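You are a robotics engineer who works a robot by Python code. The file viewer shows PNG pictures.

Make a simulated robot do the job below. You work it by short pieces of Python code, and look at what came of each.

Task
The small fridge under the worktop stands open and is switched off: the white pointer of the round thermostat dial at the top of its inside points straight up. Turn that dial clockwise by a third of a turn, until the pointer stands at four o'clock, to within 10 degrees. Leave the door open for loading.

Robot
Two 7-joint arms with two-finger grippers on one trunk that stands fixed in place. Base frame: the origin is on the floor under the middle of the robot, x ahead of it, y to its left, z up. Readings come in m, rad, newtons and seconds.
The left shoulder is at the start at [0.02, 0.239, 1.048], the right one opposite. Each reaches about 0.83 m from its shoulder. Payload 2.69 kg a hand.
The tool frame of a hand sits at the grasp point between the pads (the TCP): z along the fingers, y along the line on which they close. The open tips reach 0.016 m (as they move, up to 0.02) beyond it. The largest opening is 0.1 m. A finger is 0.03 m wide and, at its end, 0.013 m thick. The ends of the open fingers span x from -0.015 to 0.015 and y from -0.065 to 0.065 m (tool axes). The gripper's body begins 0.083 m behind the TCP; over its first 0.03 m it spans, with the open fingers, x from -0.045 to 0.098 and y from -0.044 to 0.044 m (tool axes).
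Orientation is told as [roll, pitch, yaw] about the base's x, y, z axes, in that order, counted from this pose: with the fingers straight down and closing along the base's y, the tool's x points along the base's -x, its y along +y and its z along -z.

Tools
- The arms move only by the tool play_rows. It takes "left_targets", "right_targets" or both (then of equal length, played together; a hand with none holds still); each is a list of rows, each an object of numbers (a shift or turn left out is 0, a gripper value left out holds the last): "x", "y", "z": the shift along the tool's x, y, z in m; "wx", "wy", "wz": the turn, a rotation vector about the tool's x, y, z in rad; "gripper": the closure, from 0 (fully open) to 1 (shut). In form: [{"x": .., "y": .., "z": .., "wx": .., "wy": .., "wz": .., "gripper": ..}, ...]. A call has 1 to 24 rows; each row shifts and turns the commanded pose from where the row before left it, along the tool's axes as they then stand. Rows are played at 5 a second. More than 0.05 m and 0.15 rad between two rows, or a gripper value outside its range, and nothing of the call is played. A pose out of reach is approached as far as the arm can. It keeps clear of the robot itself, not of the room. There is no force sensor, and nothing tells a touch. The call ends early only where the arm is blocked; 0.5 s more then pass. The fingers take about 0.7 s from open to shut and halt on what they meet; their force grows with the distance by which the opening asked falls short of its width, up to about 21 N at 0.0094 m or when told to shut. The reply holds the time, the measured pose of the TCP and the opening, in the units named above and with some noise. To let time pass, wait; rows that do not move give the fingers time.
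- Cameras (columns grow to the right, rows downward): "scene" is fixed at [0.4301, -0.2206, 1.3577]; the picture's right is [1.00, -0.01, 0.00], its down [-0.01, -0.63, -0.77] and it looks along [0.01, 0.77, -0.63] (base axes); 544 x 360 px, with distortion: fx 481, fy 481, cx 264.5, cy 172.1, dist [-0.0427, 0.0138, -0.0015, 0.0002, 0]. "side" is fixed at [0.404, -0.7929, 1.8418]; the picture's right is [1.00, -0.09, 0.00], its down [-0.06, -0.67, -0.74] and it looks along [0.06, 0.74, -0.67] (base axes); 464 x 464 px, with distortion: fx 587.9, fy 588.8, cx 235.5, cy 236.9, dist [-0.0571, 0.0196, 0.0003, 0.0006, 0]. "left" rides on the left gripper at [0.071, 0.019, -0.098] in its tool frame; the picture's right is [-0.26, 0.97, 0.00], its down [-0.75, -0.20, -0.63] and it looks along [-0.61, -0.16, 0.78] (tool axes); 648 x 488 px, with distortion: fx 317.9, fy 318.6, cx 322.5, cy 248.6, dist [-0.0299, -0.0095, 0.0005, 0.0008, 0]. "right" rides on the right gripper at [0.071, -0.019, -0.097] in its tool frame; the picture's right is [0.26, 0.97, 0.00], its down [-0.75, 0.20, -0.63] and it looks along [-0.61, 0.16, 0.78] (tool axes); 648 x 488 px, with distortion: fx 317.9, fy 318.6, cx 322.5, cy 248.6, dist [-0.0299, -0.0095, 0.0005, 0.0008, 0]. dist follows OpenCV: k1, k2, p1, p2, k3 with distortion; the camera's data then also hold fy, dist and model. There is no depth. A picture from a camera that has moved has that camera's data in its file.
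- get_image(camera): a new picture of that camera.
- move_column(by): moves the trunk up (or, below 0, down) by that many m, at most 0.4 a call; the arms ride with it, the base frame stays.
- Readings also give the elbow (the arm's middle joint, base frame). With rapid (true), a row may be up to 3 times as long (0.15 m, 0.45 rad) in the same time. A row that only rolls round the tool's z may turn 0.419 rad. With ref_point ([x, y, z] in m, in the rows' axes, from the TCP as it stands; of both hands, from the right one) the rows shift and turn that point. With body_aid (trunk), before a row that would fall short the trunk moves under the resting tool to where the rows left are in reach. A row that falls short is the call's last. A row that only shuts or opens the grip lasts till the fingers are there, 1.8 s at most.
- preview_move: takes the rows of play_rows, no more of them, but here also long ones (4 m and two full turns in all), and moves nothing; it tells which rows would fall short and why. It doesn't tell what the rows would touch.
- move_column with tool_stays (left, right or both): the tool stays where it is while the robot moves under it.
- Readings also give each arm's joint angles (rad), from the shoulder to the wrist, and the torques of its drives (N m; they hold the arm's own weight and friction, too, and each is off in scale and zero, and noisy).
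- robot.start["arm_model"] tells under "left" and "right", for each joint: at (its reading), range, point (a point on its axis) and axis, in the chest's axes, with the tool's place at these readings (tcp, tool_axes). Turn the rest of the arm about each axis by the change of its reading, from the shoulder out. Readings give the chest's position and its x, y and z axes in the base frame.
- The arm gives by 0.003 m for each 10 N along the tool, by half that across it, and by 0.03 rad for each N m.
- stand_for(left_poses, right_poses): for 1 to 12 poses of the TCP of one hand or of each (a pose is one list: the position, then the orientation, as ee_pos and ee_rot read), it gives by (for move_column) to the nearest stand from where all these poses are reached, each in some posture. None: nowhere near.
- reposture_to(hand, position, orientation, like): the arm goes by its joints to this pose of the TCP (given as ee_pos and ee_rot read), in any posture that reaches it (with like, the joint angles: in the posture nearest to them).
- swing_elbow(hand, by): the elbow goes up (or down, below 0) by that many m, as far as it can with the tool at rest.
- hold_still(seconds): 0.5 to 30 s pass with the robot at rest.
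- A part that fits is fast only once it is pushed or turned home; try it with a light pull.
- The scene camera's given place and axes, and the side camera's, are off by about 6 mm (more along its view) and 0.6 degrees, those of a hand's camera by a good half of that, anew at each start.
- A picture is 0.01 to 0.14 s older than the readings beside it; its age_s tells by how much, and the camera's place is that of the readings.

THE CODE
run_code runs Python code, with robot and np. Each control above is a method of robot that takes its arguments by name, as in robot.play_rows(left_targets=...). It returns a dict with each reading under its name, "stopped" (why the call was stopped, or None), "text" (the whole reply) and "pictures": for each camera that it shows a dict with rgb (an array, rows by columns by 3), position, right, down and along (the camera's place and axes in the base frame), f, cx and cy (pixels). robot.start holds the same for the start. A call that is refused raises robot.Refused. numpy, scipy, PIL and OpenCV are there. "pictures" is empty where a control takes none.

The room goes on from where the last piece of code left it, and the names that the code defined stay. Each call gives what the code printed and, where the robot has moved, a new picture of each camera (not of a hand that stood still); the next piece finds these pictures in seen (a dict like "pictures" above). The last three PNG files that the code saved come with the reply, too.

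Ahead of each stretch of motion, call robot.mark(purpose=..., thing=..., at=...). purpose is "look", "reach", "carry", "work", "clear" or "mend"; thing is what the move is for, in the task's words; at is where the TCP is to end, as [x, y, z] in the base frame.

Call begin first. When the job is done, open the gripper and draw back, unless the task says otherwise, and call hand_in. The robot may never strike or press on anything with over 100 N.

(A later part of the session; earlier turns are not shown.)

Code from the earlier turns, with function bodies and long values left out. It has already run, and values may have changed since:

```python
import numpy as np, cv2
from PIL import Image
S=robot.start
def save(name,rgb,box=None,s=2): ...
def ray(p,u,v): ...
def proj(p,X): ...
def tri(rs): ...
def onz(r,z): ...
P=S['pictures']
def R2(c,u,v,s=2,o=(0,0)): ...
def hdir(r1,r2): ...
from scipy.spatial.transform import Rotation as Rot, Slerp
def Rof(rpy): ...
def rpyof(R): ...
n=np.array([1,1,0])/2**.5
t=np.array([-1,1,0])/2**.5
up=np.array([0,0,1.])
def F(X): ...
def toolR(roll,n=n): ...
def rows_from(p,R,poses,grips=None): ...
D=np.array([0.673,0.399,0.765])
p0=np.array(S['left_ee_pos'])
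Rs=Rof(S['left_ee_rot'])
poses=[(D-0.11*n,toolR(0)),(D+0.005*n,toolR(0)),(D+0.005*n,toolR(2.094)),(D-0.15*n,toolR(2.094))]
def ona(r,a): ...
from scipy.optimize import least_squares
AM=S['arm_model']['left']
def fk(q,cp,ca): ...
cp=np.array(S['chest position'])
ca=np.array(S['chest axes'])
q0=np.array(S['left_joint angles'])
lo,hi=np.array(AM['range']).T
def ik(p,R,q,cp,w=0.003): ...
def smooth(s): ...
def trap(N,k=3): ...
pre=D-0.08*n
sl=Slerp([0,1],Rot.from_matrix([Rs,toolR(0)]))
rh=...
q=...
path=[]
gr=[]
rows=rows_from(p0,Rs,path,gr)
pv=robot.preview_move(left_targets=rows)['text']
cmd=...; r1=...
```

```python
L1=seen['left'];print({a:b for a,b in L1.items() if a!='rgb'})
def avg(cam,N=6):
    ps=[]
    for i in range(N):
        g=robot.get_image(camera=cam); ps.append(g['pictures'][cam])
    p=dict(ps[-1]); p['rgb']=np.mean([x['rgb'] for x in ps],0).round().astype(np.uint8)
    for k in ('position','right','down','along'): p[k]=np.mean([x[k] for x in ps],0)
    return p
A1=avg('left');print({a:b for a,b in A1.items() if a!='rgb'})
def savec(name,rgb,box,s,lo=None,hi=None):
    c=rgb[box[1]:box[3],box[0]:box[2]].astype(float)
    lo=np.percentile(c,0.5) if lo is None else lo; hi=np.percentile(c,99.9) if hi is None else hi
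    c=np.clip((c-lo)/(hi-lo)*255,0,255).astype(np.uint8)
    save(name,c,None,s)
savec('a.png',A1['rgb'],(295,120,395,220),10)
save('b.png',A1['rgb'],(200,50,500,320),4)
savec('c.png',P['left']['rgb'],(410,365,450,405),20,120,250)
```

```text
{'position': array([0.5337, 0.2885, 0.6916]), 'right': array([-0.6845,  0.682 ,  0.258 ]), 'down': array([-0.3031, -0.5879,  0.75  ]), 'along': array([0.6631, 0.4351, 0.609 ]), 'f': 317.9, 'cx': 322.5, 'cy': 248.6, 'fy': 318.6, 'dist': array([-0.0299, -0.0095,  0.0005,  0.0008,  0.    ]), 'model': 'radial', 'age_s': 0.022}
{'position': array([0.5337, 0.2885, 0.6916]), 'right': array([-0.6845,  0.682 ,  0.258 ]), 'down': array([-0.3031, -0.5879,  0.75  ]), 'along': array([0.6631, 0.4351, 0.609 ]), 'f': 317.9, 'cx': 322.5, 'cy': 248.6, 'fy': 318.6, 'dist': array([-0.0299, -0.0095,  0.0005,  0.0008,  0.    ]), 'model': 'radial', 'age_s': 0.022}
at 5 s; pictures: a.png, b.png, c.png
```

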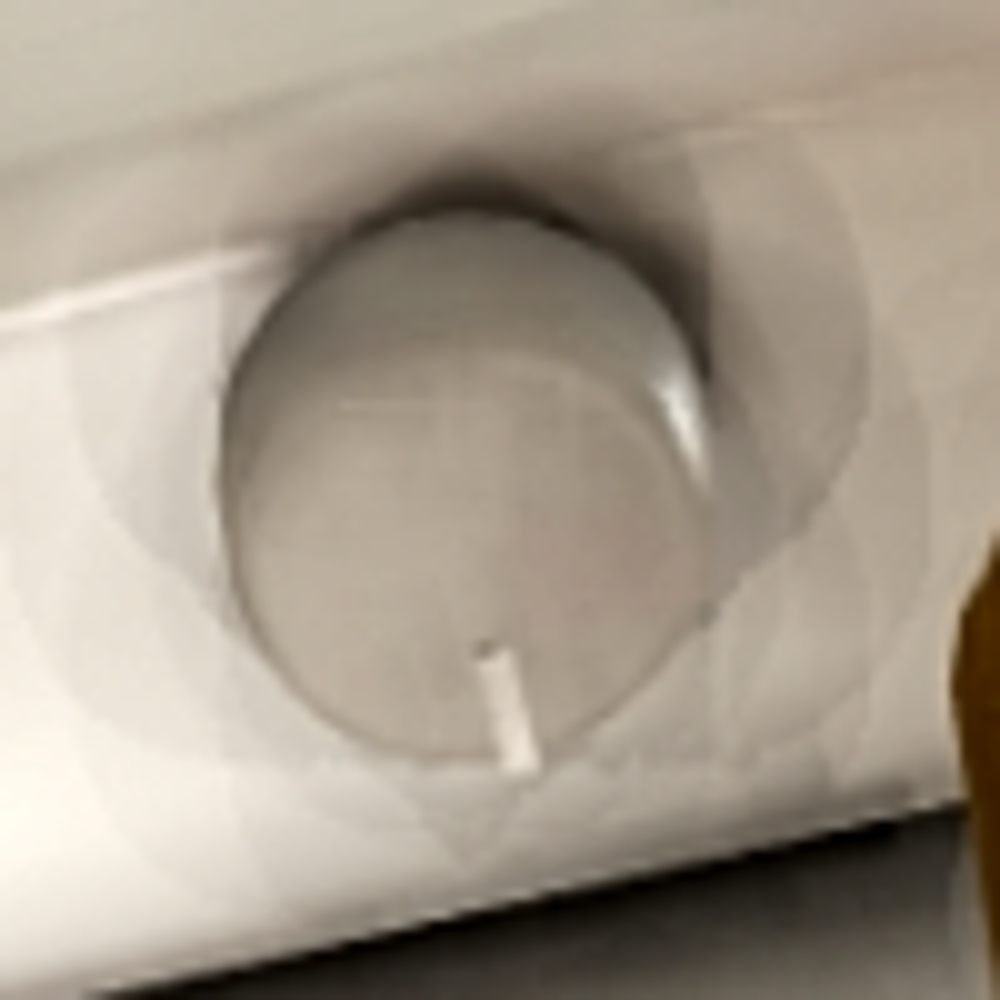

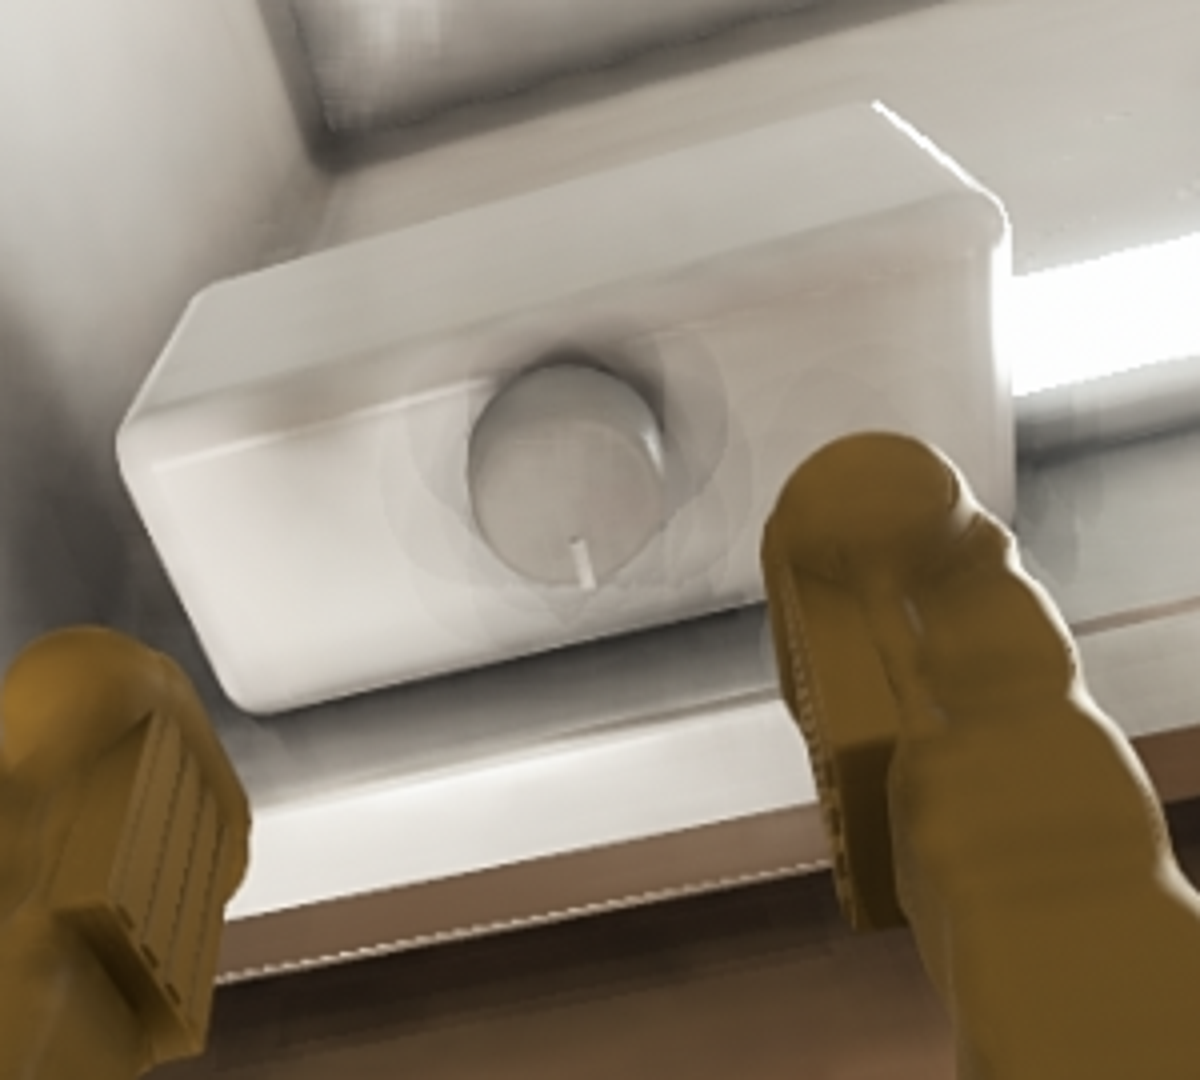

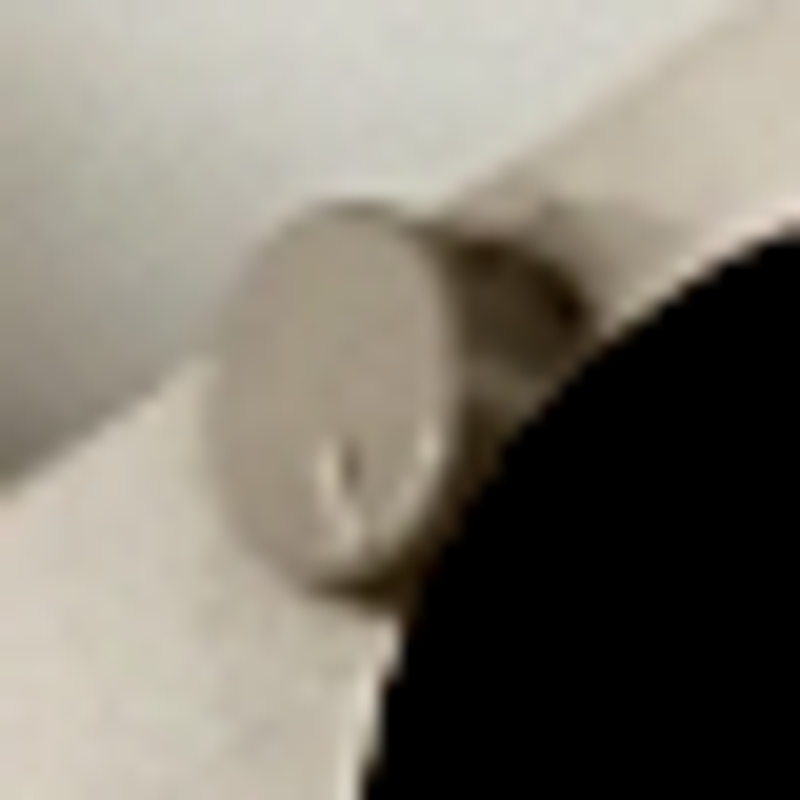

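```python
def Rp(p,u,v,s,o): return ray(p,o[0]+(u+.5)/s-.5,o[1]+(v+.5)/s-.5)
oa=(295,120);ob=(200,50)
ra=Rp(A1,473,556,10,oa);rb=ray(P['left'],426.3,384.5);rc=ray(P['scene'],395.8,210.8)
for rs in ([ra,rb],[ra,rc],[ra,rb,rc]):
    X,e=tri(rs);print(X.round(4),F(X),np.round(e,4))
Df=tri([ra,rb])[0];af=Df@n
# circle fit on the face plane
pts=[(235,540),(250,610),(300,695),(370,750),(450,765),(570,740),(650,680),(705,590),(708,520),(670,430),(600,375),(500,347),(400,355),(310,400),(255,470)]
Q=np.array([F(ona(Rp(A1,u,v,10,oa),af)) for u,v in pts])
def cf(Q):
    r=least_squares(lambda x:np.hypot(Q[:,1]-x[0],Q[:,2]-x[1])-x[2],[Q[:,1].mean(),Q[:,2].mean(),.015]);return r.x,r.fun.std()
print('face',cf(Q))
pts=[(228,400),(260,320),(330,250),(400,215),(470,207),(560,225),(640,275),(695,350)]
for dl in (0.012,0.016,0.02,0.024):
    Q=np.array([F(ona(Rp(A1,u,v,10,oa),af+dl)) for u,v in pts]);print('base',dl,cf(Q))
print('pointer',F(ona(Rp(A1,497,655,10,oa),af-.001)),F(ona(Rp(A1,522,772,10,oa),af-.001)))
print('dirs',hdir(Rp(A1,215,283,4,ob),Rp(A1,870,100,4,ob)),hdir(Rp(A1,280,712,4,ob),Rp(A1,760,601,4,ob)),hdir(ray(A1,218,397),ray(A1,648,333)),hdir(ray(A1,256,294),ray(A1,648,219)))
for a in (0.77,0.78):
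  print('box',[F(ona(Rp(A1,u,v,4,ob),a)) for u,v in [(118,450),(260,714),(1005,215),(700,615)]])
print('frame lower',[F(ona(Rp(A1,500,760,4,ob),a)) for a in (0.70,0.72,0.74,0.76)])
print('worktop lower',[F(ona(ray(A1,330,382),a)) for a in (0.66,0.68,0.70)])
pm=np.array(r1['left_ee_pos']);Rm=Rof(r1['left_ee_rot']);print(F(pm),Rm.round(4))
im=cv2.resize(A1['rgb'],None,fx=3,fy=3,interpolation=cv2.INTER_CUBIC)
w=0.0303
for sy in (-1,1):
    for x in (-.01,.01):
        for z in (-.015,0,.016):
            u,v=proj(A1,pm+Rm@[x,sy*w,z])[0];cv2.circle(im,(int(u*3+1),int(v*3+1)),3,(255,0,0) if z else (0,255,0),-1)
Image.fromarray(im[400:1050,520:1500]).save('a.png')
```

```text
[0.659  0.3992 0.7735] [ 0.7483 -0.1837  0.7735] [0.0003 0.0003]
[0.6645 0.3943 0.7706] [ 0.7487 -0.1911  0.7706] [0.0081 0.0081]
[0.6655 0.3969 0.7704] [ 0.7513 -0.1899  0.7704] [0.0075 0.0025 0.009 ]
face (array([-0.18362503,  0.77368431,  0.01325997]), np.float64(0.00023636448994936494))
base 0.012 (array([-0.18312911,  0.7720933 ,  0.01445824]), np.float64(0.00010404601798326375))
base 0.016 (array([-0.18334618,  0.77395881,  0.01481391]), np.float64(0.00010545103947697951))
base 0.02 (array([-0.18356694,  0.77564517,  0.01508692]), np.float64(0.00011796619136395832))
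base 0.024 (array([-0.18376936,  0.77745846,  0.01541536]), np.float64(0.00010366861913331636))
pointer [ 0.7473 -0.1835  0.7793] [ 0.7473 -0.1837  0.7872]
dirs 135.45259246648757 134.49063880673955 135.03869082606587 135.26600858415904
box [array([ 0.77  , -0.2512,  0.7568]), array([ 0.77  , -0.2482,  0.8101]), array([ 0.77  , -0.1156,  0.7567]), array([ 0.77  , -0.1677,  0.8103])]
box [array([ 0.78  , -0.2554,  0.7602]), array([ 0.78  , -0.2522,  0.8164]), array([ 0.78  , -0.1126,  0.7601]), array([ 0.78  , -0.1674,  0.8166])]
frame lower [array([ 0.7   , -0.1956,  0.7796]), array([ 0.72  , -0.1994,  0.7945]), array([ 0.74  , -0.2032,  0.8093]), array([ 0.76  , -0.2069,  0.8242])]
worktop lower [array([ 0.66  , -0.2077,  0.8347]), array([ 0.68  , -0.2164,  0.8711]), array([ 0.7   , -0.2251,  0.9075])]
[ 0.6777 -0.1915  0.7634] [[ 2.400e-03 -7.075e-01  7.067e-01]
 [-1.400e-03  7.067e-01  7.075e-01]
 [-1.000e+00 -2.700e-03  7.000e-04]]
at 5 s; pictures: a.png
```

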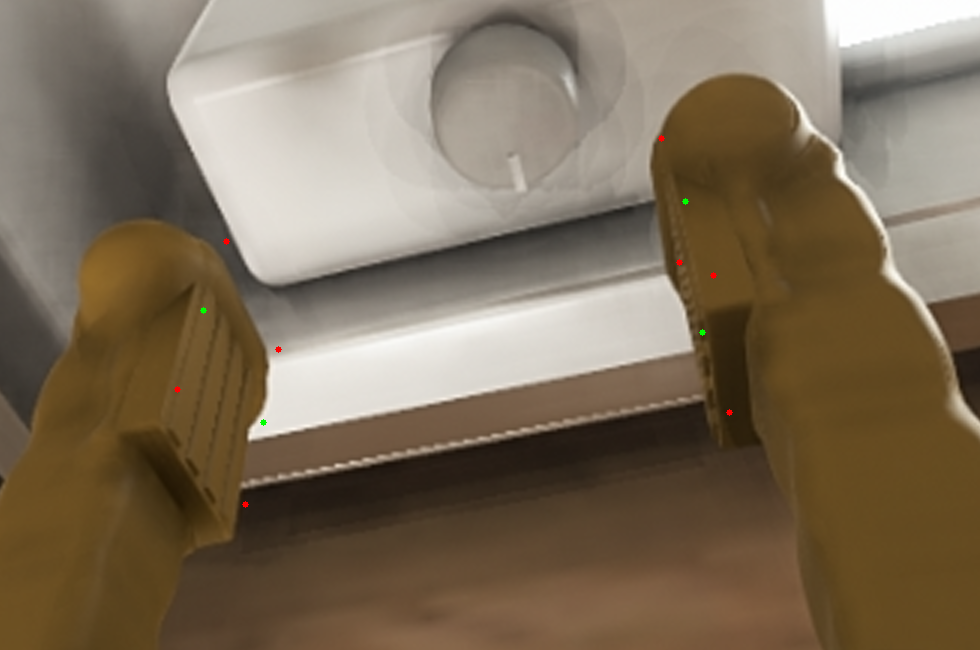

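```python
for a,b in [((208,226),(152,690)),((268,195),(190,628)),((768,520),(640,670)),((780,572),(640,735)),((245,33),(150,548)),((188,200),(92,612))]:
    X,e=tri([R2('right',*a),R2('left',*b)]);print('bin',F(X),np.round(e,4))
G=0.742*n-0.1825*t+0.773*up
for r0 in (0,-0.17,-0.26,-0.35,-0.52):
    ps=[(G,toolR(r0))]+[(G,toolR(r0+2.2*s)) for s in np.linspace(0,1,9)[1:]]+[(G-0.06*n,toolR(r0+2.2)),(G-0.12*n+0.03*t,toolR(r0+2.2))]
    print(r0,robot.preview_move(left_targets=rows_from(*cmd,ps))['text'])
savec('a.png',A1['rgb'],(180,140,480,340),4,0,140)
savec('b.png',P['left']['rgb'],(130,130,560,360),3,0,160)
```

```text
bin [ 0.2499 -0.4661  0.713 ] [0.0012 0.0012]
bin [ 0.2494 -0.4644  0.6489] [0.0007 0.0007]
bin [ 0.6342 -0.3071  0.6506] [0.0023 0.0023]
bin [ 0.6329 -0.3066  0.7159] [0.0005 0.0005]
bin [ 0.1819 -0.433   0.6036] [0.0055 0.0055]
bin [ 0.2016 -0.4782  0.6686] [0.0311 0.0311]
0 every row is in reach
-0.17 every row is in reach
-0.26 every row is in reach
-0.35 every row is in reach
-0.52 every row is in reach
at 5 s; pictures: scene, side, a.png, b.png
```

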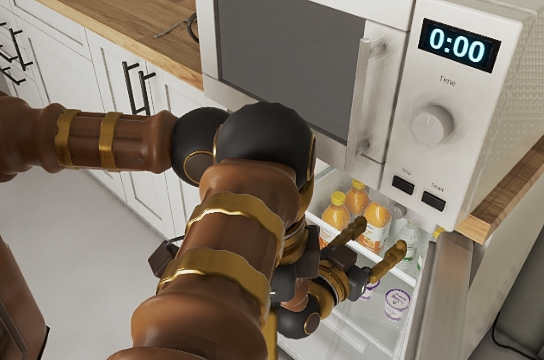

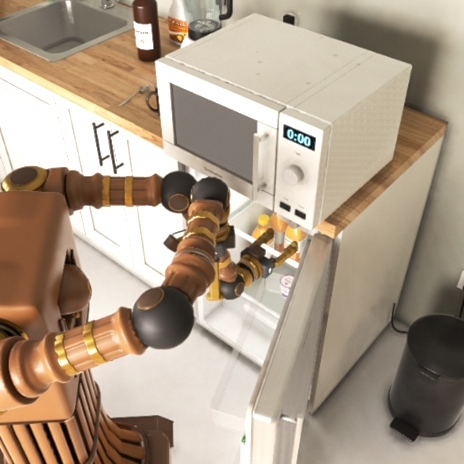

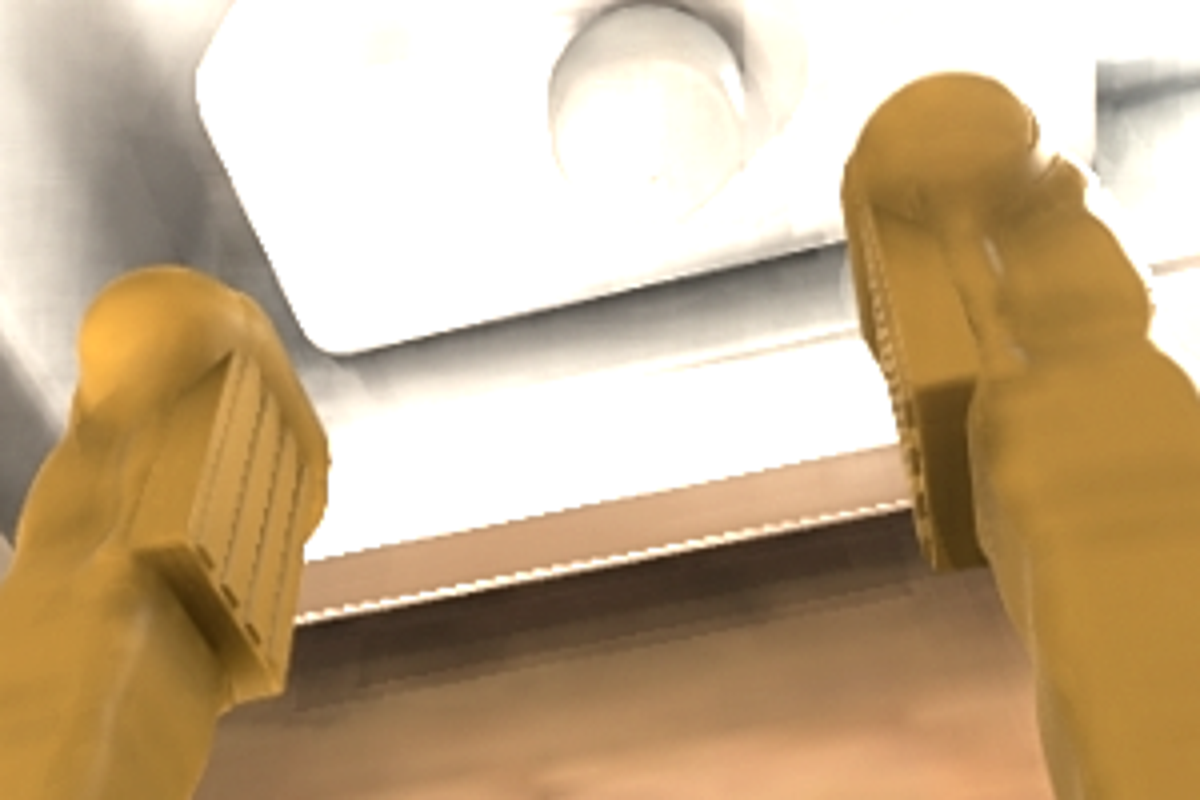

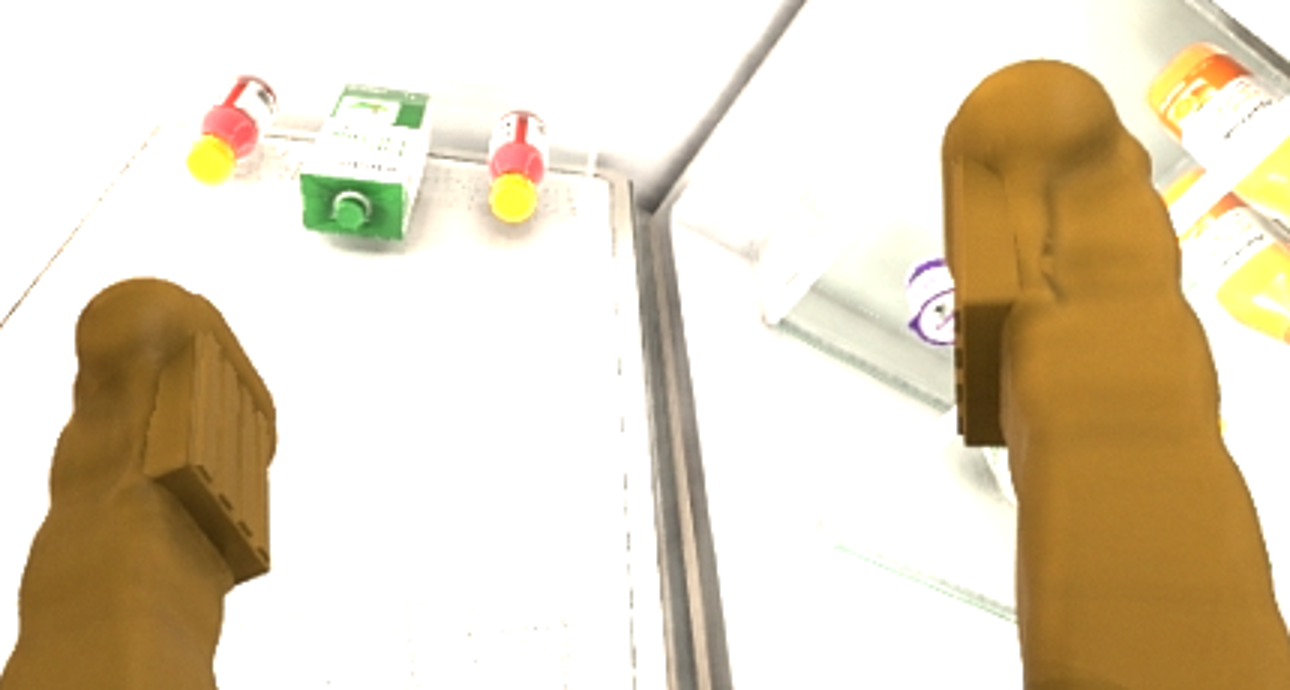

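```python
def camtool(p):
    Rc=np.array([p['right'],p['down'],p['along']]).T
    return Rc
Rct=Rm.T@camtool(L1); pct=Rm.T@(L1['position']-pm); print(Rct.round(4),pct.round(4))
CT=dict(A1);CT.update(position=pct,right=Rct[:,0],down=Rct[:,1],along=Rct[:,2])
def pair(l,r,o,s,W):
    a=Rp(CT,*l,s,o)[1];b=Rp(CT,*r,s,o)[1]
    k=np.linalg.lstsq(np.column_stack([-a,b]),np.array([0,W,0]),rcond=None)[0]
    A=pct+k[0]*a;B=pct+k[1]*b
    return ((A+B)/2).round(4),(B-A).round(4)
o=(180,140)
for nm,l,r in [('rear near',(186,541),(913,389)),('rear far',(283,693),(934,570)),('front near',(236,352),(866,205))]:
    print(nm,pair(l,r,o,4,0.0606))
o=(130,130)
for nm,l,r in [('rear near',(189,463),(955,305)),('rear far',(269,570),(965,444)),('front near',(197,335),(952,160))]:
    print('open',nm,pair(l,r,o,3,0.1))
print('tipball',pair((160,345),(948,158),(180,140),4,0.0606+0.015),pair((148,343),(1032,140),(130,130),3,0.115))
```

```text
[[-0.2606 -0.7499 -0.608 ]
 [ 0.9656 -0.203  -0.1633]
 [-0.001  -0.6296  0.7769]] [ 0.0717  0.0184 -0.0963]
rear near (array([ 0.0087, -0.0019, -0.019 ]), array([0.0001, 0.0606, 0.0001]))
rear far (array([-0.0118, -0.002 , -0.0187]), array([0.0002, 0.0606, 0.0002]))
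front near (array([ 0.0118, -0.001 ,  0.0039]), array([0.    , 0.0606, 0.    ]))
open rear near (array([-0.0029, -0.006 , -0.0062]), array([0. , 0.1, 0. ]))
open rear far (array([-0.0256, -0.0054, -0.0069]), array([-0.0001,  0.1   , -0.0001]))
open front near (array([ 0.0089, -0.0024,  0.006 ]), array([0.0001, 0.1   , 0.0001]))
tipball (array([ 0.0139, -0.0008,  0.005 ]), array([0.0001, 0.0756, 0.    ])) (array([ 0.0102, -0.0012,  0.0047]), array([-1.00e-04,  1.15e-01, -1.00e-04]))
at 5 s; pictures: none, as the robot has not moved
```

```python
def meas(r): return np.array(r['left_ee_pos']),Rof(r['left_ee_rot'])
def line(pa,Ra,pb,Rb,N,k=2):
    sl=Slerp([0,1],Rot.from_matrix([Ra,Rb])); ss=trap(N,k)
    return [(pa+(pb-pa)*s,sl(min(s,1)).as_matrix()) for s in ss],ss
M=0.719*n-0.1822*t+0.7735*up
ps,ss=line(pm,Rm,M,toolR(-0.15),5)
robot.mark(purpose='reach',thing='thermostat dial',at=[float(v) for v in M])
r2=robot.play_rows(left_targets=rows_from(pm,Rm,ps,0.4+0.12*ss));print(r2['text'])
A2=avg('left',3)
print(F(meas(r2)[0]),Rot.from_matrix(toolR(0).T@meas(r2)[1]).as_rotvec())
save('a.png',A2['rgb'],(180,60,520,360),4)
```

```text
time: 6.4
left_ee_pos: [0.6386, 0.379, 0.7749]
left_ee_rot: [-1.557, -1.424, 2.346]
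left_grip_width: 0.0482
left_joint angles: [1.665, 0.059, 0.101, 1.295, 0.747, 1.379, -0.169]
left_joint torques: [17.89, -0.69, -0.28, -4.04, -0.35, 1.02, -0.01]
left_elbow: [0.3435, 0.2551, 1.0495]
right_ee_pos: [0.4271, 0.0595, 0.9557]
right_ee_rot: [-0.003, -0.001, -0.003]
right_grip_width: 0.0999
right_joint angles: [1.958, 0.051, 1.457, 1.452, 1.95, 1.529, -1.77]
right_joint torques: [16.56, 2.56, 6.91, -2.4, 0.02, -0.01, 0.12]
right_elbow: [0.323, -0.2248, 1.1707]
left joints allow a turn about the tool's z of: [2.967, -4.189]
trunk travel left (down, up): [-0.275, 0.415]
chest position: [0.0176, -0.0011, 1.0477]
chest axes: [[0.9998, -0.0002, -0.0174], [0.0002, 1.0, 0.0], [0.0174, 0.0, 0.9998]]
[ 0.7196 -0.1836  0.7749] [-0.00359537  0.00176084 -0.14678584]
at 6 s; pictures: scene, left, side, a.png
```

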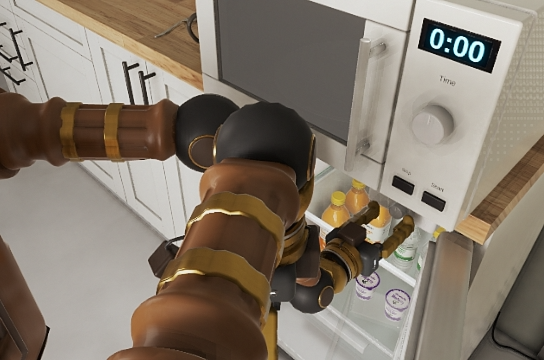

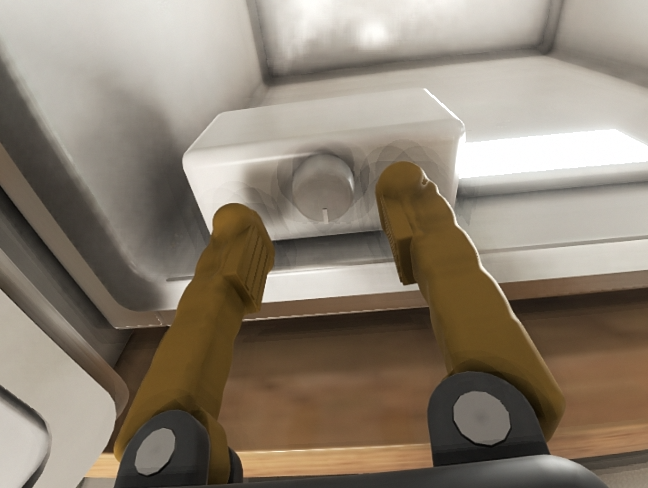

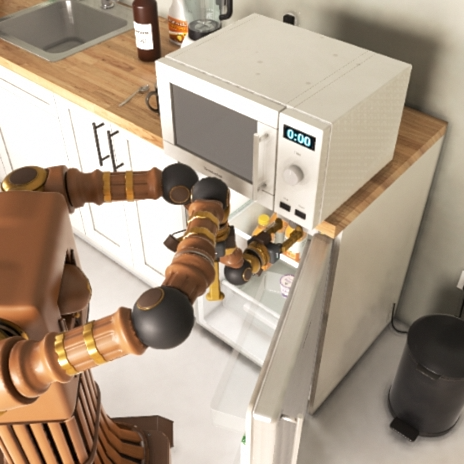

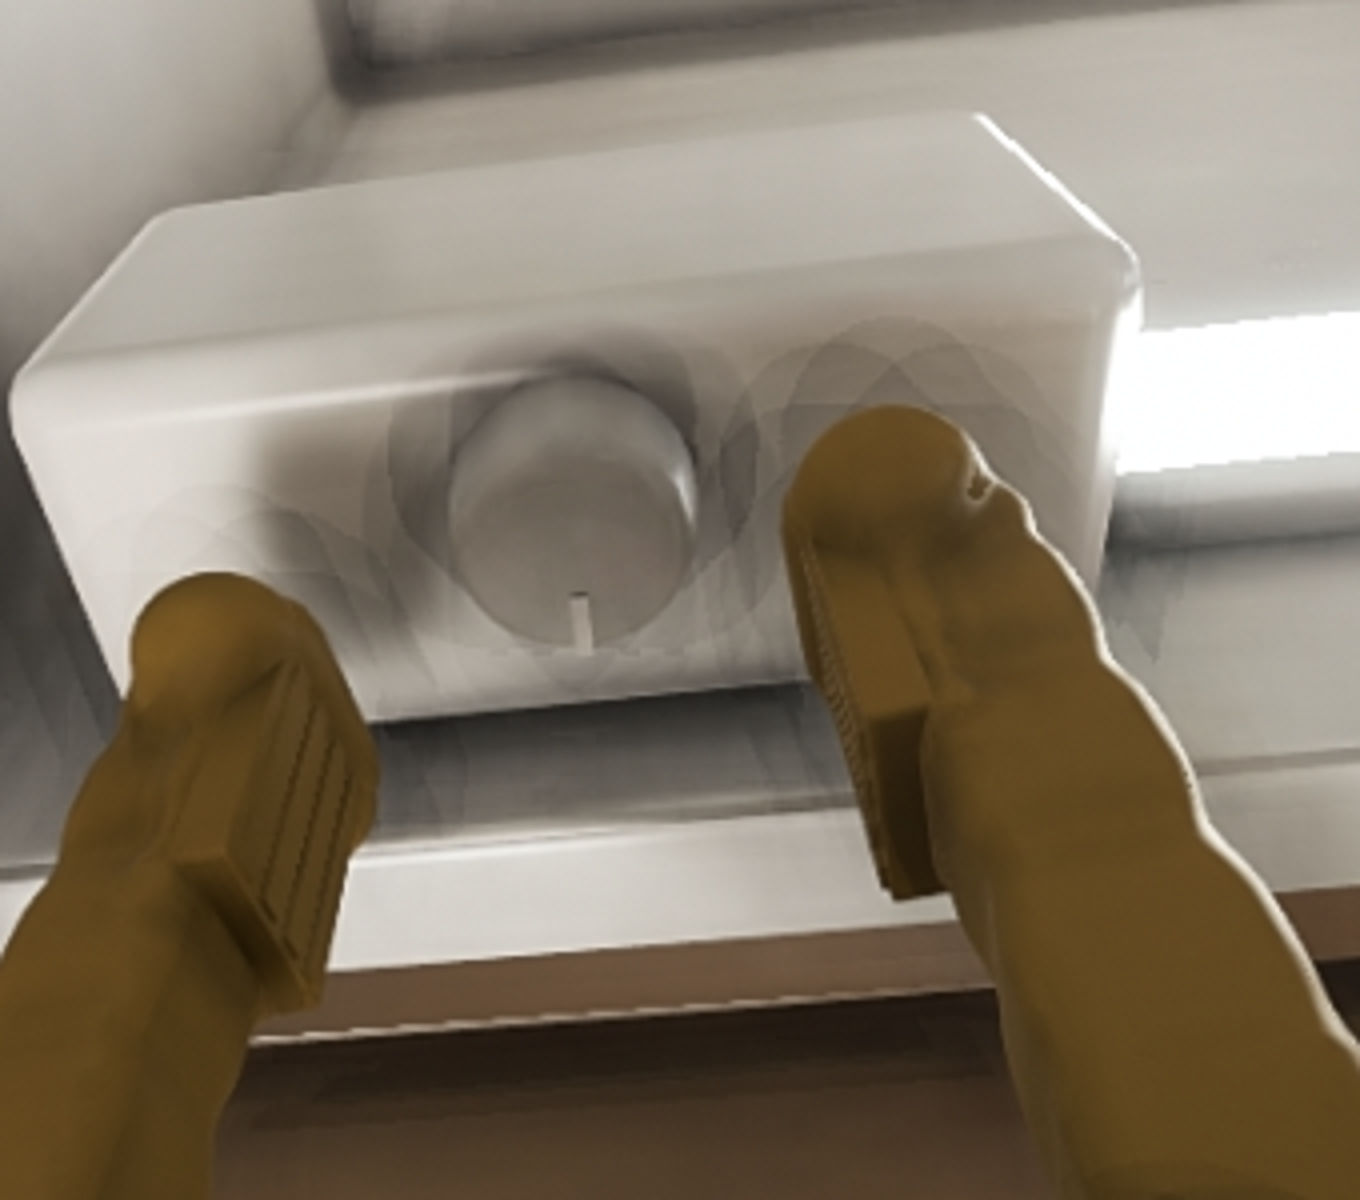

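```python
o2=(180,60)
for nm,a,b in [('ptr in',Rp(A1,487,650,10,oa),Rp(A2,579,595,4,o2)),('ptr out',Rp(A1,522,775,10,oa),Rp(A2,585,655,4,o2)),('box back L',Rp(A1,876,103,4,ob),Rp(A2,980,117,4,o2)),('box back R',Rp(A1,203,288,4,ob),Rp(A2,165,212,4,o2)),('face',ra,Rp(A2,573,548,4,o2))]:
    X,e=tri([a,b]);print(nm,F(X),np.round(e,4))
def lineint(r1a,r2a):
    # lines parallel to t: intersect in (a,z)
    (o1,d1),(o2_,d2)=r1a,r2a
    f=lambda v:np.array([v@n,v[2]])
    k=np.linalg.solve(np.column_stack([f(d1),-f(d2)]),f(o2_)-f(o1));return (f(o1)+k[0]*f(d1)).round(4)
print('frame low',lineint(Rp(A1,500,752,4,ob),Rp(A2,600,821,4,o2)),'frame up',lineint(Rp(A1,500,865,4,ob),Rp(A2,600,950,4,o2)),'brown',lineint(Rp(A1,500,925,4,ob),Rp(A2,600,1018,4,o2)),'box top',lineint(Rp(A1,500,662,4,ob),Rp(A2,600,701,4,o2)))
# width of box seen from both
for a in (0.755,0.765,0.775,0.785):
    print(a,[ (F(ona(Rp(A,*r,4,o),a))[1]-F(ona(Rp(A,*l,4,o),a))[1]).round(4) for A,o,l,r in [(A1,ob,(148,525),(1012,300)),(A2,o2,(45,515),(1132,380))]])
def rect(A,a,b0=-0.183,z0=0.774,h=0.04,N=640):
    bb=b0+h-2*h*(np.arange(N)+.5)/N; zz=z0+h-2*h*(np.arange(N)+.5)/N
    B,Z=np.meshgrid(bb,zz);X=a*n+B[...,None]*t+Z[...,None]*up
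    uv=proj(A,X.reshape(-1,3)).reshape(N,N,2).astype(np.float32)
    return cv2.remap(A['rgb'],uv[...,0],uv[...,1],cv2.INTER_CUBIC)
def stretch(im,lo,hi): return np.clip((im.astype(float)-lo)/(hi-lo)*255,0,255).astype(np.uint8)
Image.fromarray(np.hstack([stretch(rect(A1,0.7485),80,230),stretch(rect(A2,0.7485),60,210)])).save('a.png')
savec('b.png',A2['rgb'],(275,135,375,235),10,70,200)
```

```text
ptr in [ 0.758  -0.185   0.7845] [0.0004 0.0004]
ptr out [ 0.7582 -0.185   0.7937] [0.0006 0.0006]
box back L [ 0.8546 -0.1136  0.7581] [0.0003 0.0003]
box back R [ 0.8104 -0.2404  0.7466] [0.0003 0.0003]
face [ 0.7622 -0.185   0.7801] [0.0006 0.0006]
frame low [0.7492 0.8146] frame up [0.7446 0.8348] brown [0.7417 0.846 ] box top [0.776  0.8144]
0.755 [np.float64(0.1263), np.float64(0.1245)]
0.765 [np.float64(0.1336), np.float64(0.1338)]
0.775 [np.float64(0.1409), np.float64(0.1431)]
0.785 [np.float64(0.1482), np.float64(0.1525)]
at 6 s; pictures: a.png, b.png
```

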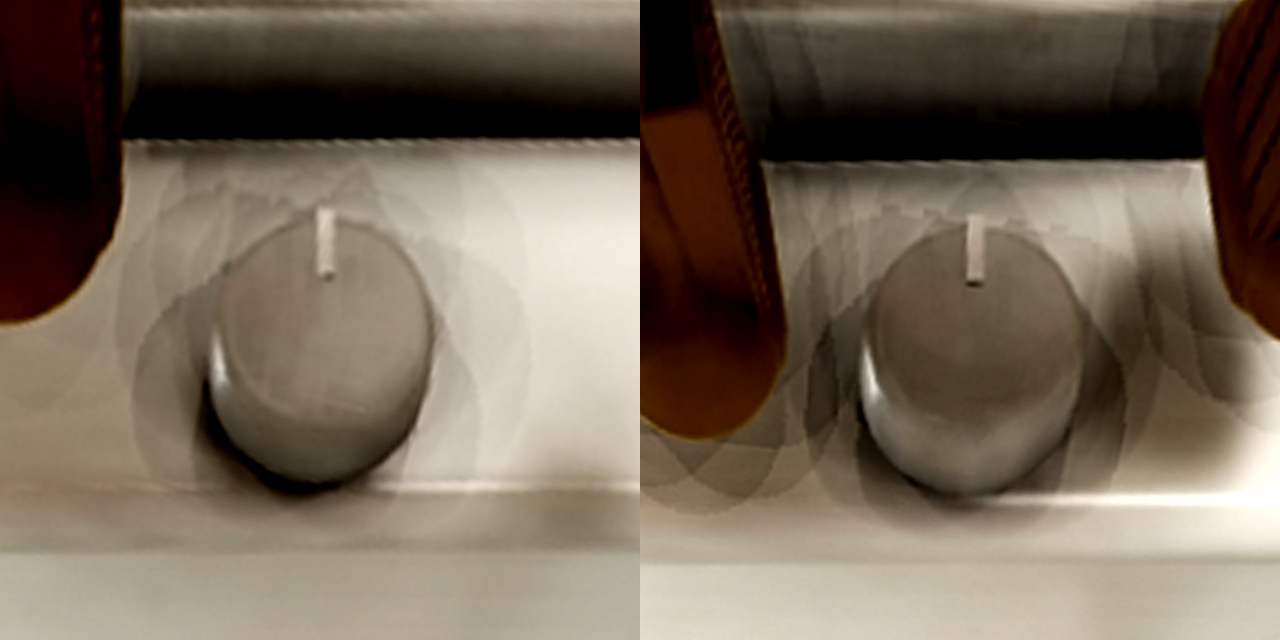

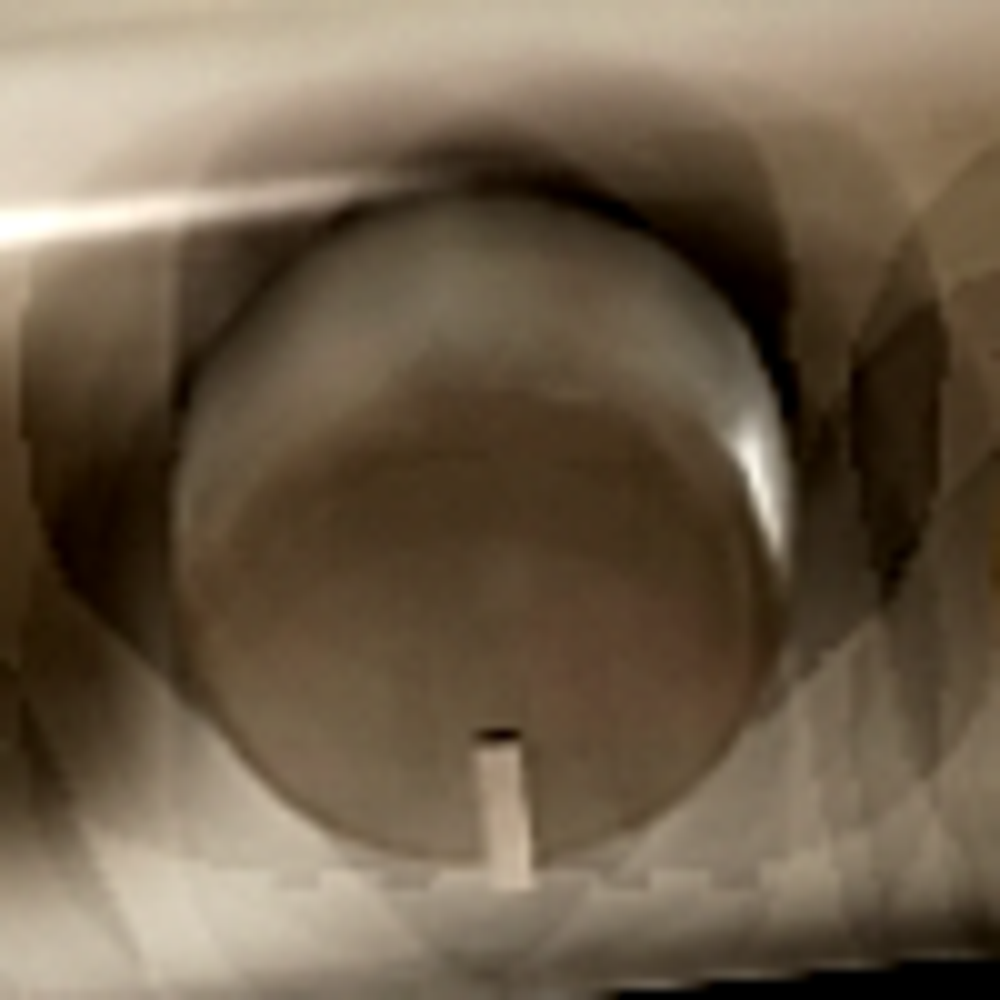

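```python
SC2=avg('scene',8)
pm2,Rm2=meas(r2)
def overlay(p,box,s,groups,lo=0,hi=255):
    c=stretch(p['rgb'][box[1]:box[3],box[0]:box[2]],lo,hi)
    im=cv2.resize(c,None,fx=s,fy=s,interpolation=cv2.INTER_CUBIC)
    for X,col in groups:
        for u,v in proj(p,np.array(X)):
            cv2.circle(im,(int(round((u-box[0]+.5)*s)),int(round((v-box[1]+.5)*s))),2,col,-1)
    return im
def circ(a,b,z,r,N=24): return [a*n+(b+r*np.sin(h))*t+(z+r*np.cos(h))*up for h in np.linspace(0,2*np.pi,N,endpoint=False)]
def tips(pm,Rm,w,z=0.019): return [pm+Rm@[x,sy*(w/2+0.0075),z] for sy in (-1,1) for x in (-.0075,0,.0075)]
box=(345,185,435,265)
Image.fromarray(overlay(SC2,box,13,[(tips(pm2,Rm2,0.0482),(255,0,0)),(circ(0.7485,-0.1837,0.7735,0.0133),(0,0,255)),([pm2+Rm2@[x,sy*0.0241,z] for sy in (-1,1) for x in (-.0102,.0102) for z in (-.017,0.005)],(0,255,0))])).save('a.png')
Image.fromarray(overlay(P['scene'],box,13,[(circ(0.7485,-0.1837,0.7735,0.0133),(0,0,255))],100,220)).save('b.png')
Image.fromarray(overlay(A2,(180,100,480,340),4,[(tips(pm2,Rm2,0.0482),(255,0,0)),(circ(0.7485,-0.1837,0.7735,0.0133),(0,0,255))])).save('c.png')
```

```text
at 6 s; pictures: a.png, b.png, c.png
```

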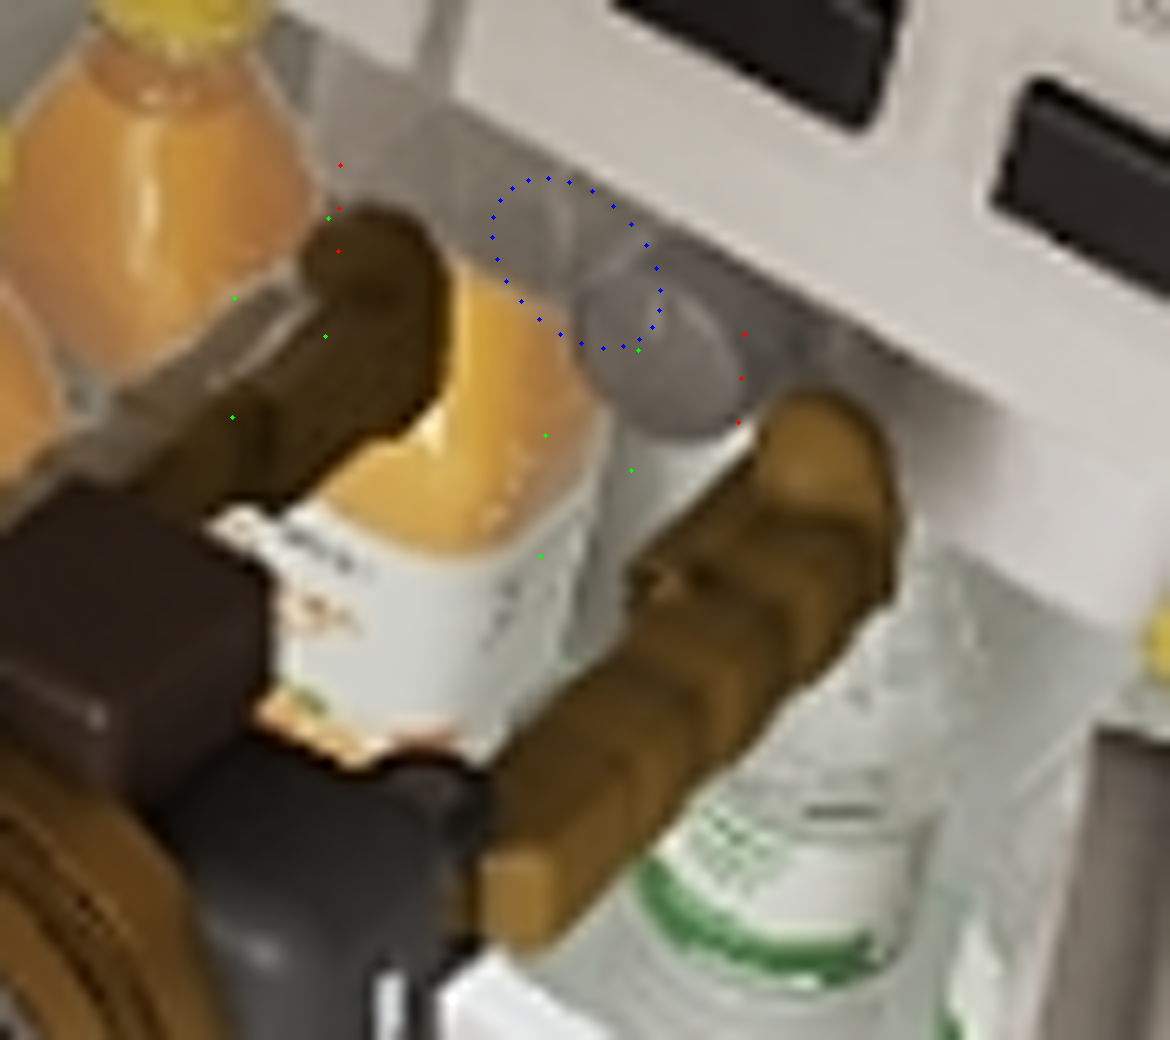

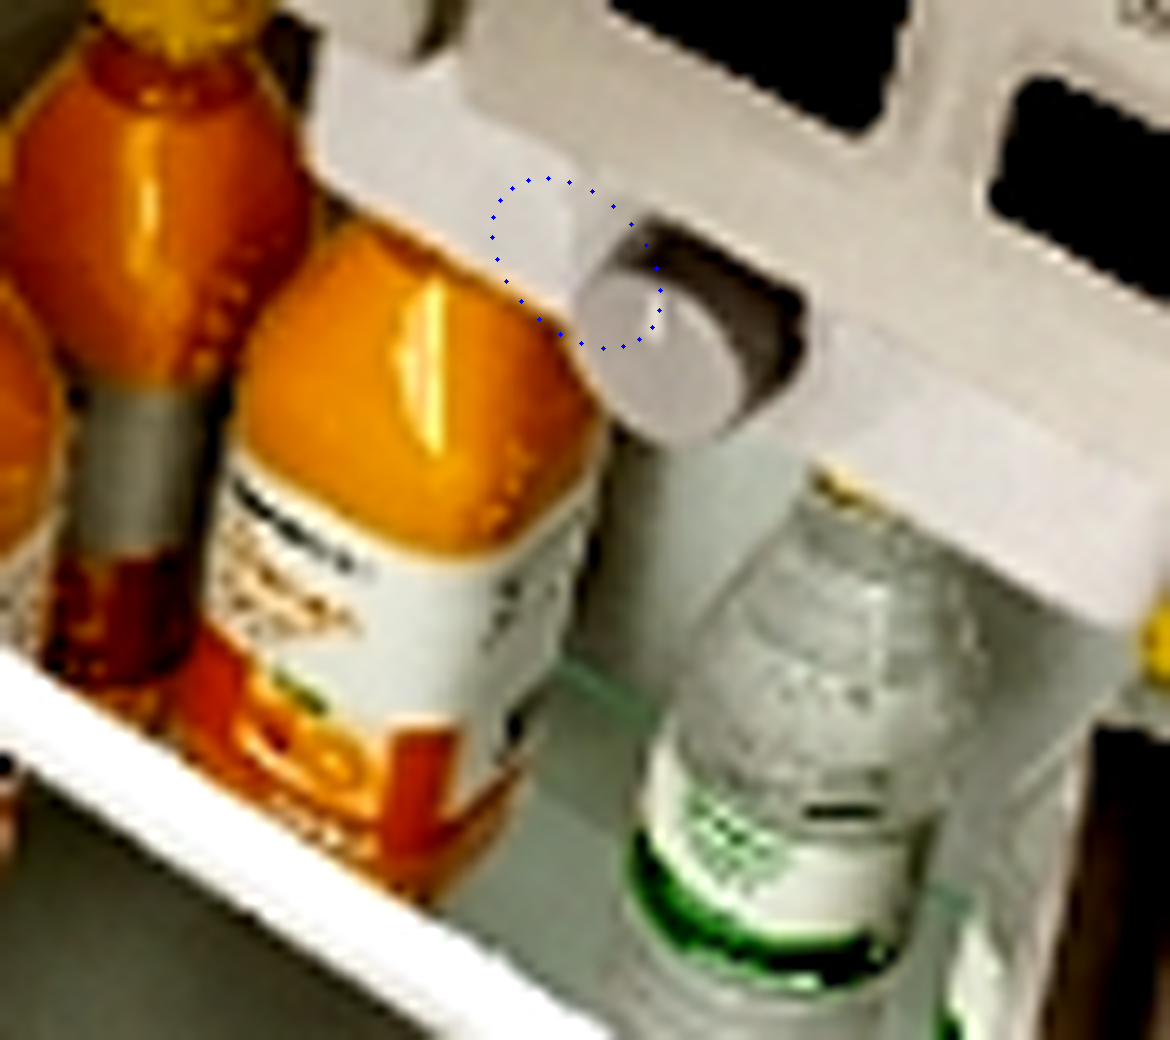

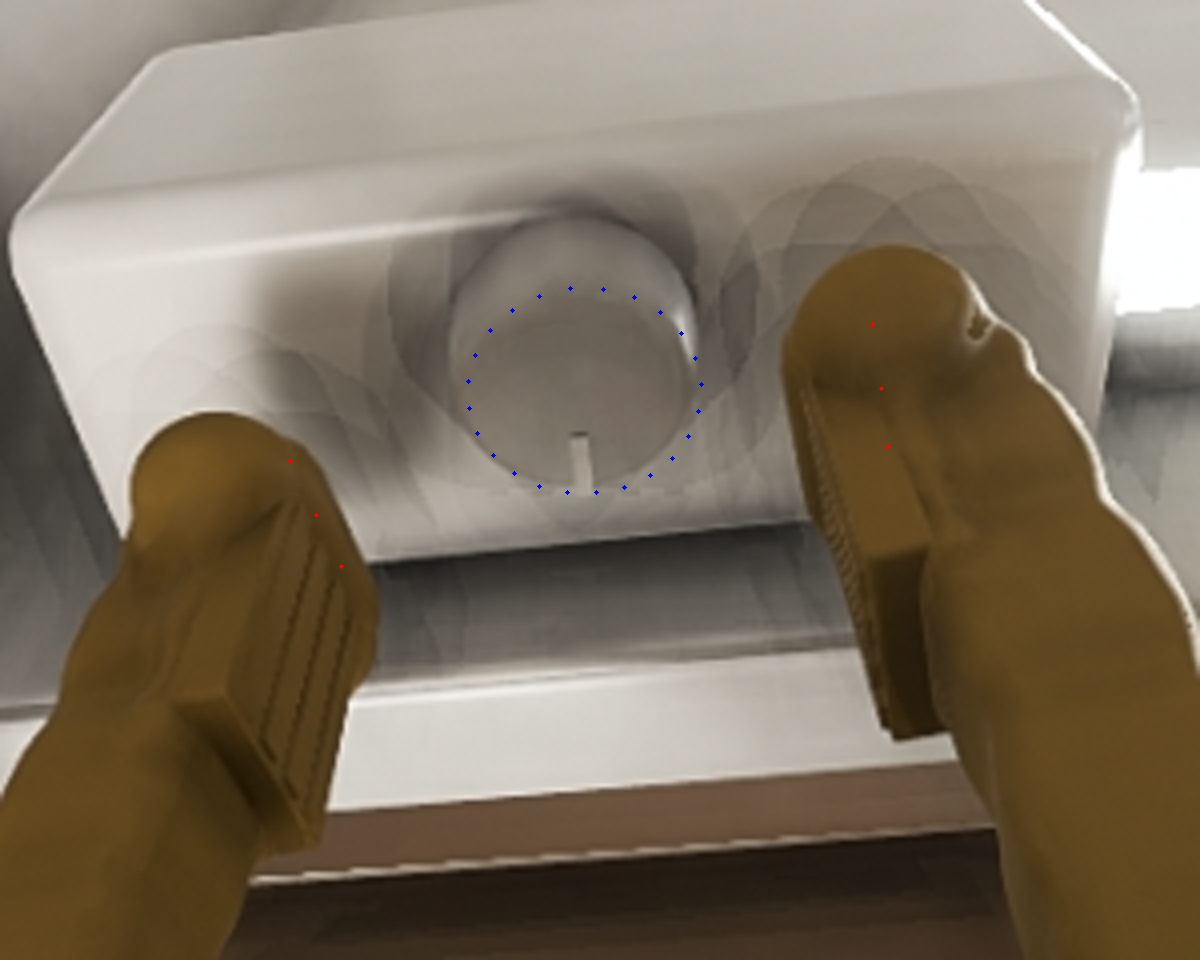

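```python
oc=(180,100);osn=(345,185)
for W in (0.066,0.068,0.070):
    c,_=pair((215,487),(885,333),oc,4,W)
    tp=[pm2+Rm2@[-c[0],sy*W/2,c[2]] for sy in (1,-1)]
    uv=(proj(SC2,np.array(tp))-osn+.5)*13
    off=np.array([(372,262),(822,448)])-uv
    of=off.mean(0)
    rsn=Rp(SC2,662-of[0],355-of[1],13,osn)
    X,e=tri([Rp(A2,487,622,10,(275,135)),rsn])
    print(W,c,'ball r',78/4/318*np.linalg.norm(c+[0,-W/2,0]-pct),off.round(0).tolist(),'dial',F(X),np.round(e,4),'tool',(Rm2.T@(X-pm2)).round(4))
    X,e=tri([Rp(A1,473,556,10,oa),rsn]);print('   A1',F(X),np.round(e,4))
    for nm,(u,v),(U,V) in [('box bottom edge',(900,515),(600,335))]:
        print('   ',nm,lineint(Rp(SC2,u-of[0],v-of[1],13,osn),Rp(A2,U,V,4,o2)))
```

```text
0.066 [ 0.0124 -0.0011  0.0081] ball r 0.00803633394368963 [[86.0, 91.0], [111.0, 98.0]] dial [ 0.7483 -0.1834  0.7728] [0.0013 0.0013] tool [0.002  0.0004 0.0287]
   A1 [ 0.7479 -0.1829  0.7734] [0.0006 0.0006]
    box bottom edge [0.7634 0.7539]
0.068 [ 0.0106 -0.0017  0.0112] ball r 0.008277035119562536 [[79.0, 94.0], [92.0, 96.0]] dial [ 0.7494 -0.1841  0.7732] [0.0006 0.0006] tool [ 0.0017 -0.0003  0.0298]
   A1 [ 0.749  -0.1836  0.7737] [0. 0.]
    box bottom edge [0.7644 0.7542]
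0.07 [ 0.0088 -0.0023  0.0144] ball r 0.00852262270555394 [[72.0, 97.0], [73.0, 95.0]] dial [ 0.7505 -0.1847  0.7736] [0. 0.] tool [ 0.0014 -0.0011  0.0309]
   A1 [ 0.7502 -0.1842  0.774 ] [0.0007 0.0007]
    box bottom edge [0.7654 0.7546]
at 6 s; pictures: none, as the robot has not moved
```

```python
d=np.array([0.0013,0.001,0.0235])
Gp=pm2+Rm2@d
robot.mark(purpose='reach',thing='thermostat dial',at=[float(v) for v in Gp])
rows=[dict(x=float(d[0]*f),y=float(d[1]*f),z=float(d[2]*f),gripper=g) for f,g in [(0.3,0.53),(0.4,0.55),(0.22,0.57),(0.08,0.59)]]+[dict(gripper=0.66),dict(gripper=1.0)]
r3=robot.play_rows(left_targets=rows);print(r3['text'])
A3=avg('left',3)
print(F(meas(r3)[0]),Rot.from_matrix(toolR(0).T@meas(r3)[1]).as_rotvec())
save('a.png',A3['rgb'],(180,80,500,360),4)
save('b.png',avg('scene',4)['rgb'],(345,185,435,265),12)
```

```text
time: 8.2
left_ee_pos: [0.6528, 0.3962, 0.7732]
left_ee_rot: [-1.548, -1.424, 2.336]
left_grip_width: 0.0283
left_joint angles: [1.637, 0.082, 0.089, 1.208, 0.735, 1.316, -0.199]
left_joint torques: [19.37, -1.9, 0.34, -4.66, -0.99, 0.82, -0.01]
left_elbow: [0.3438, 0.2646, 1.0401]
right_ee_pos: [0.427, 0.0597, 0.9558]
right_ee_rot: [-0.003, -0.001, -0.001]
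right_grip_width: 0.0999
right_joint angles: [1.958, 0.051, 1.457, 1.452, 1.95, 1.529, -1.77]
right_joint torques: [16.54, 2.7, 6.69, -2.4, 0.04, -0.02, 0.11]
right_elbow: [0.323, -0.2248, 1.1707]
left joints allow a turn about the tool's z of: [2.967, -4.014]
trunk travel left (down, up): [-0.275, 0.415]
chest position: [0.0175, -0.0009, 1.0477]
chest axes: [[0.9999, -0.0001, -0.0172], [0.0001, 1.0, -0.0002], [0.0172, 0.0002, 0.9999]]
[ 0.7418 -0.1814  0.7732] [-0.00259716  0.0031552  -0.14676246]
at 8 s; pictures: scene, left, side, a.png, b.png
```

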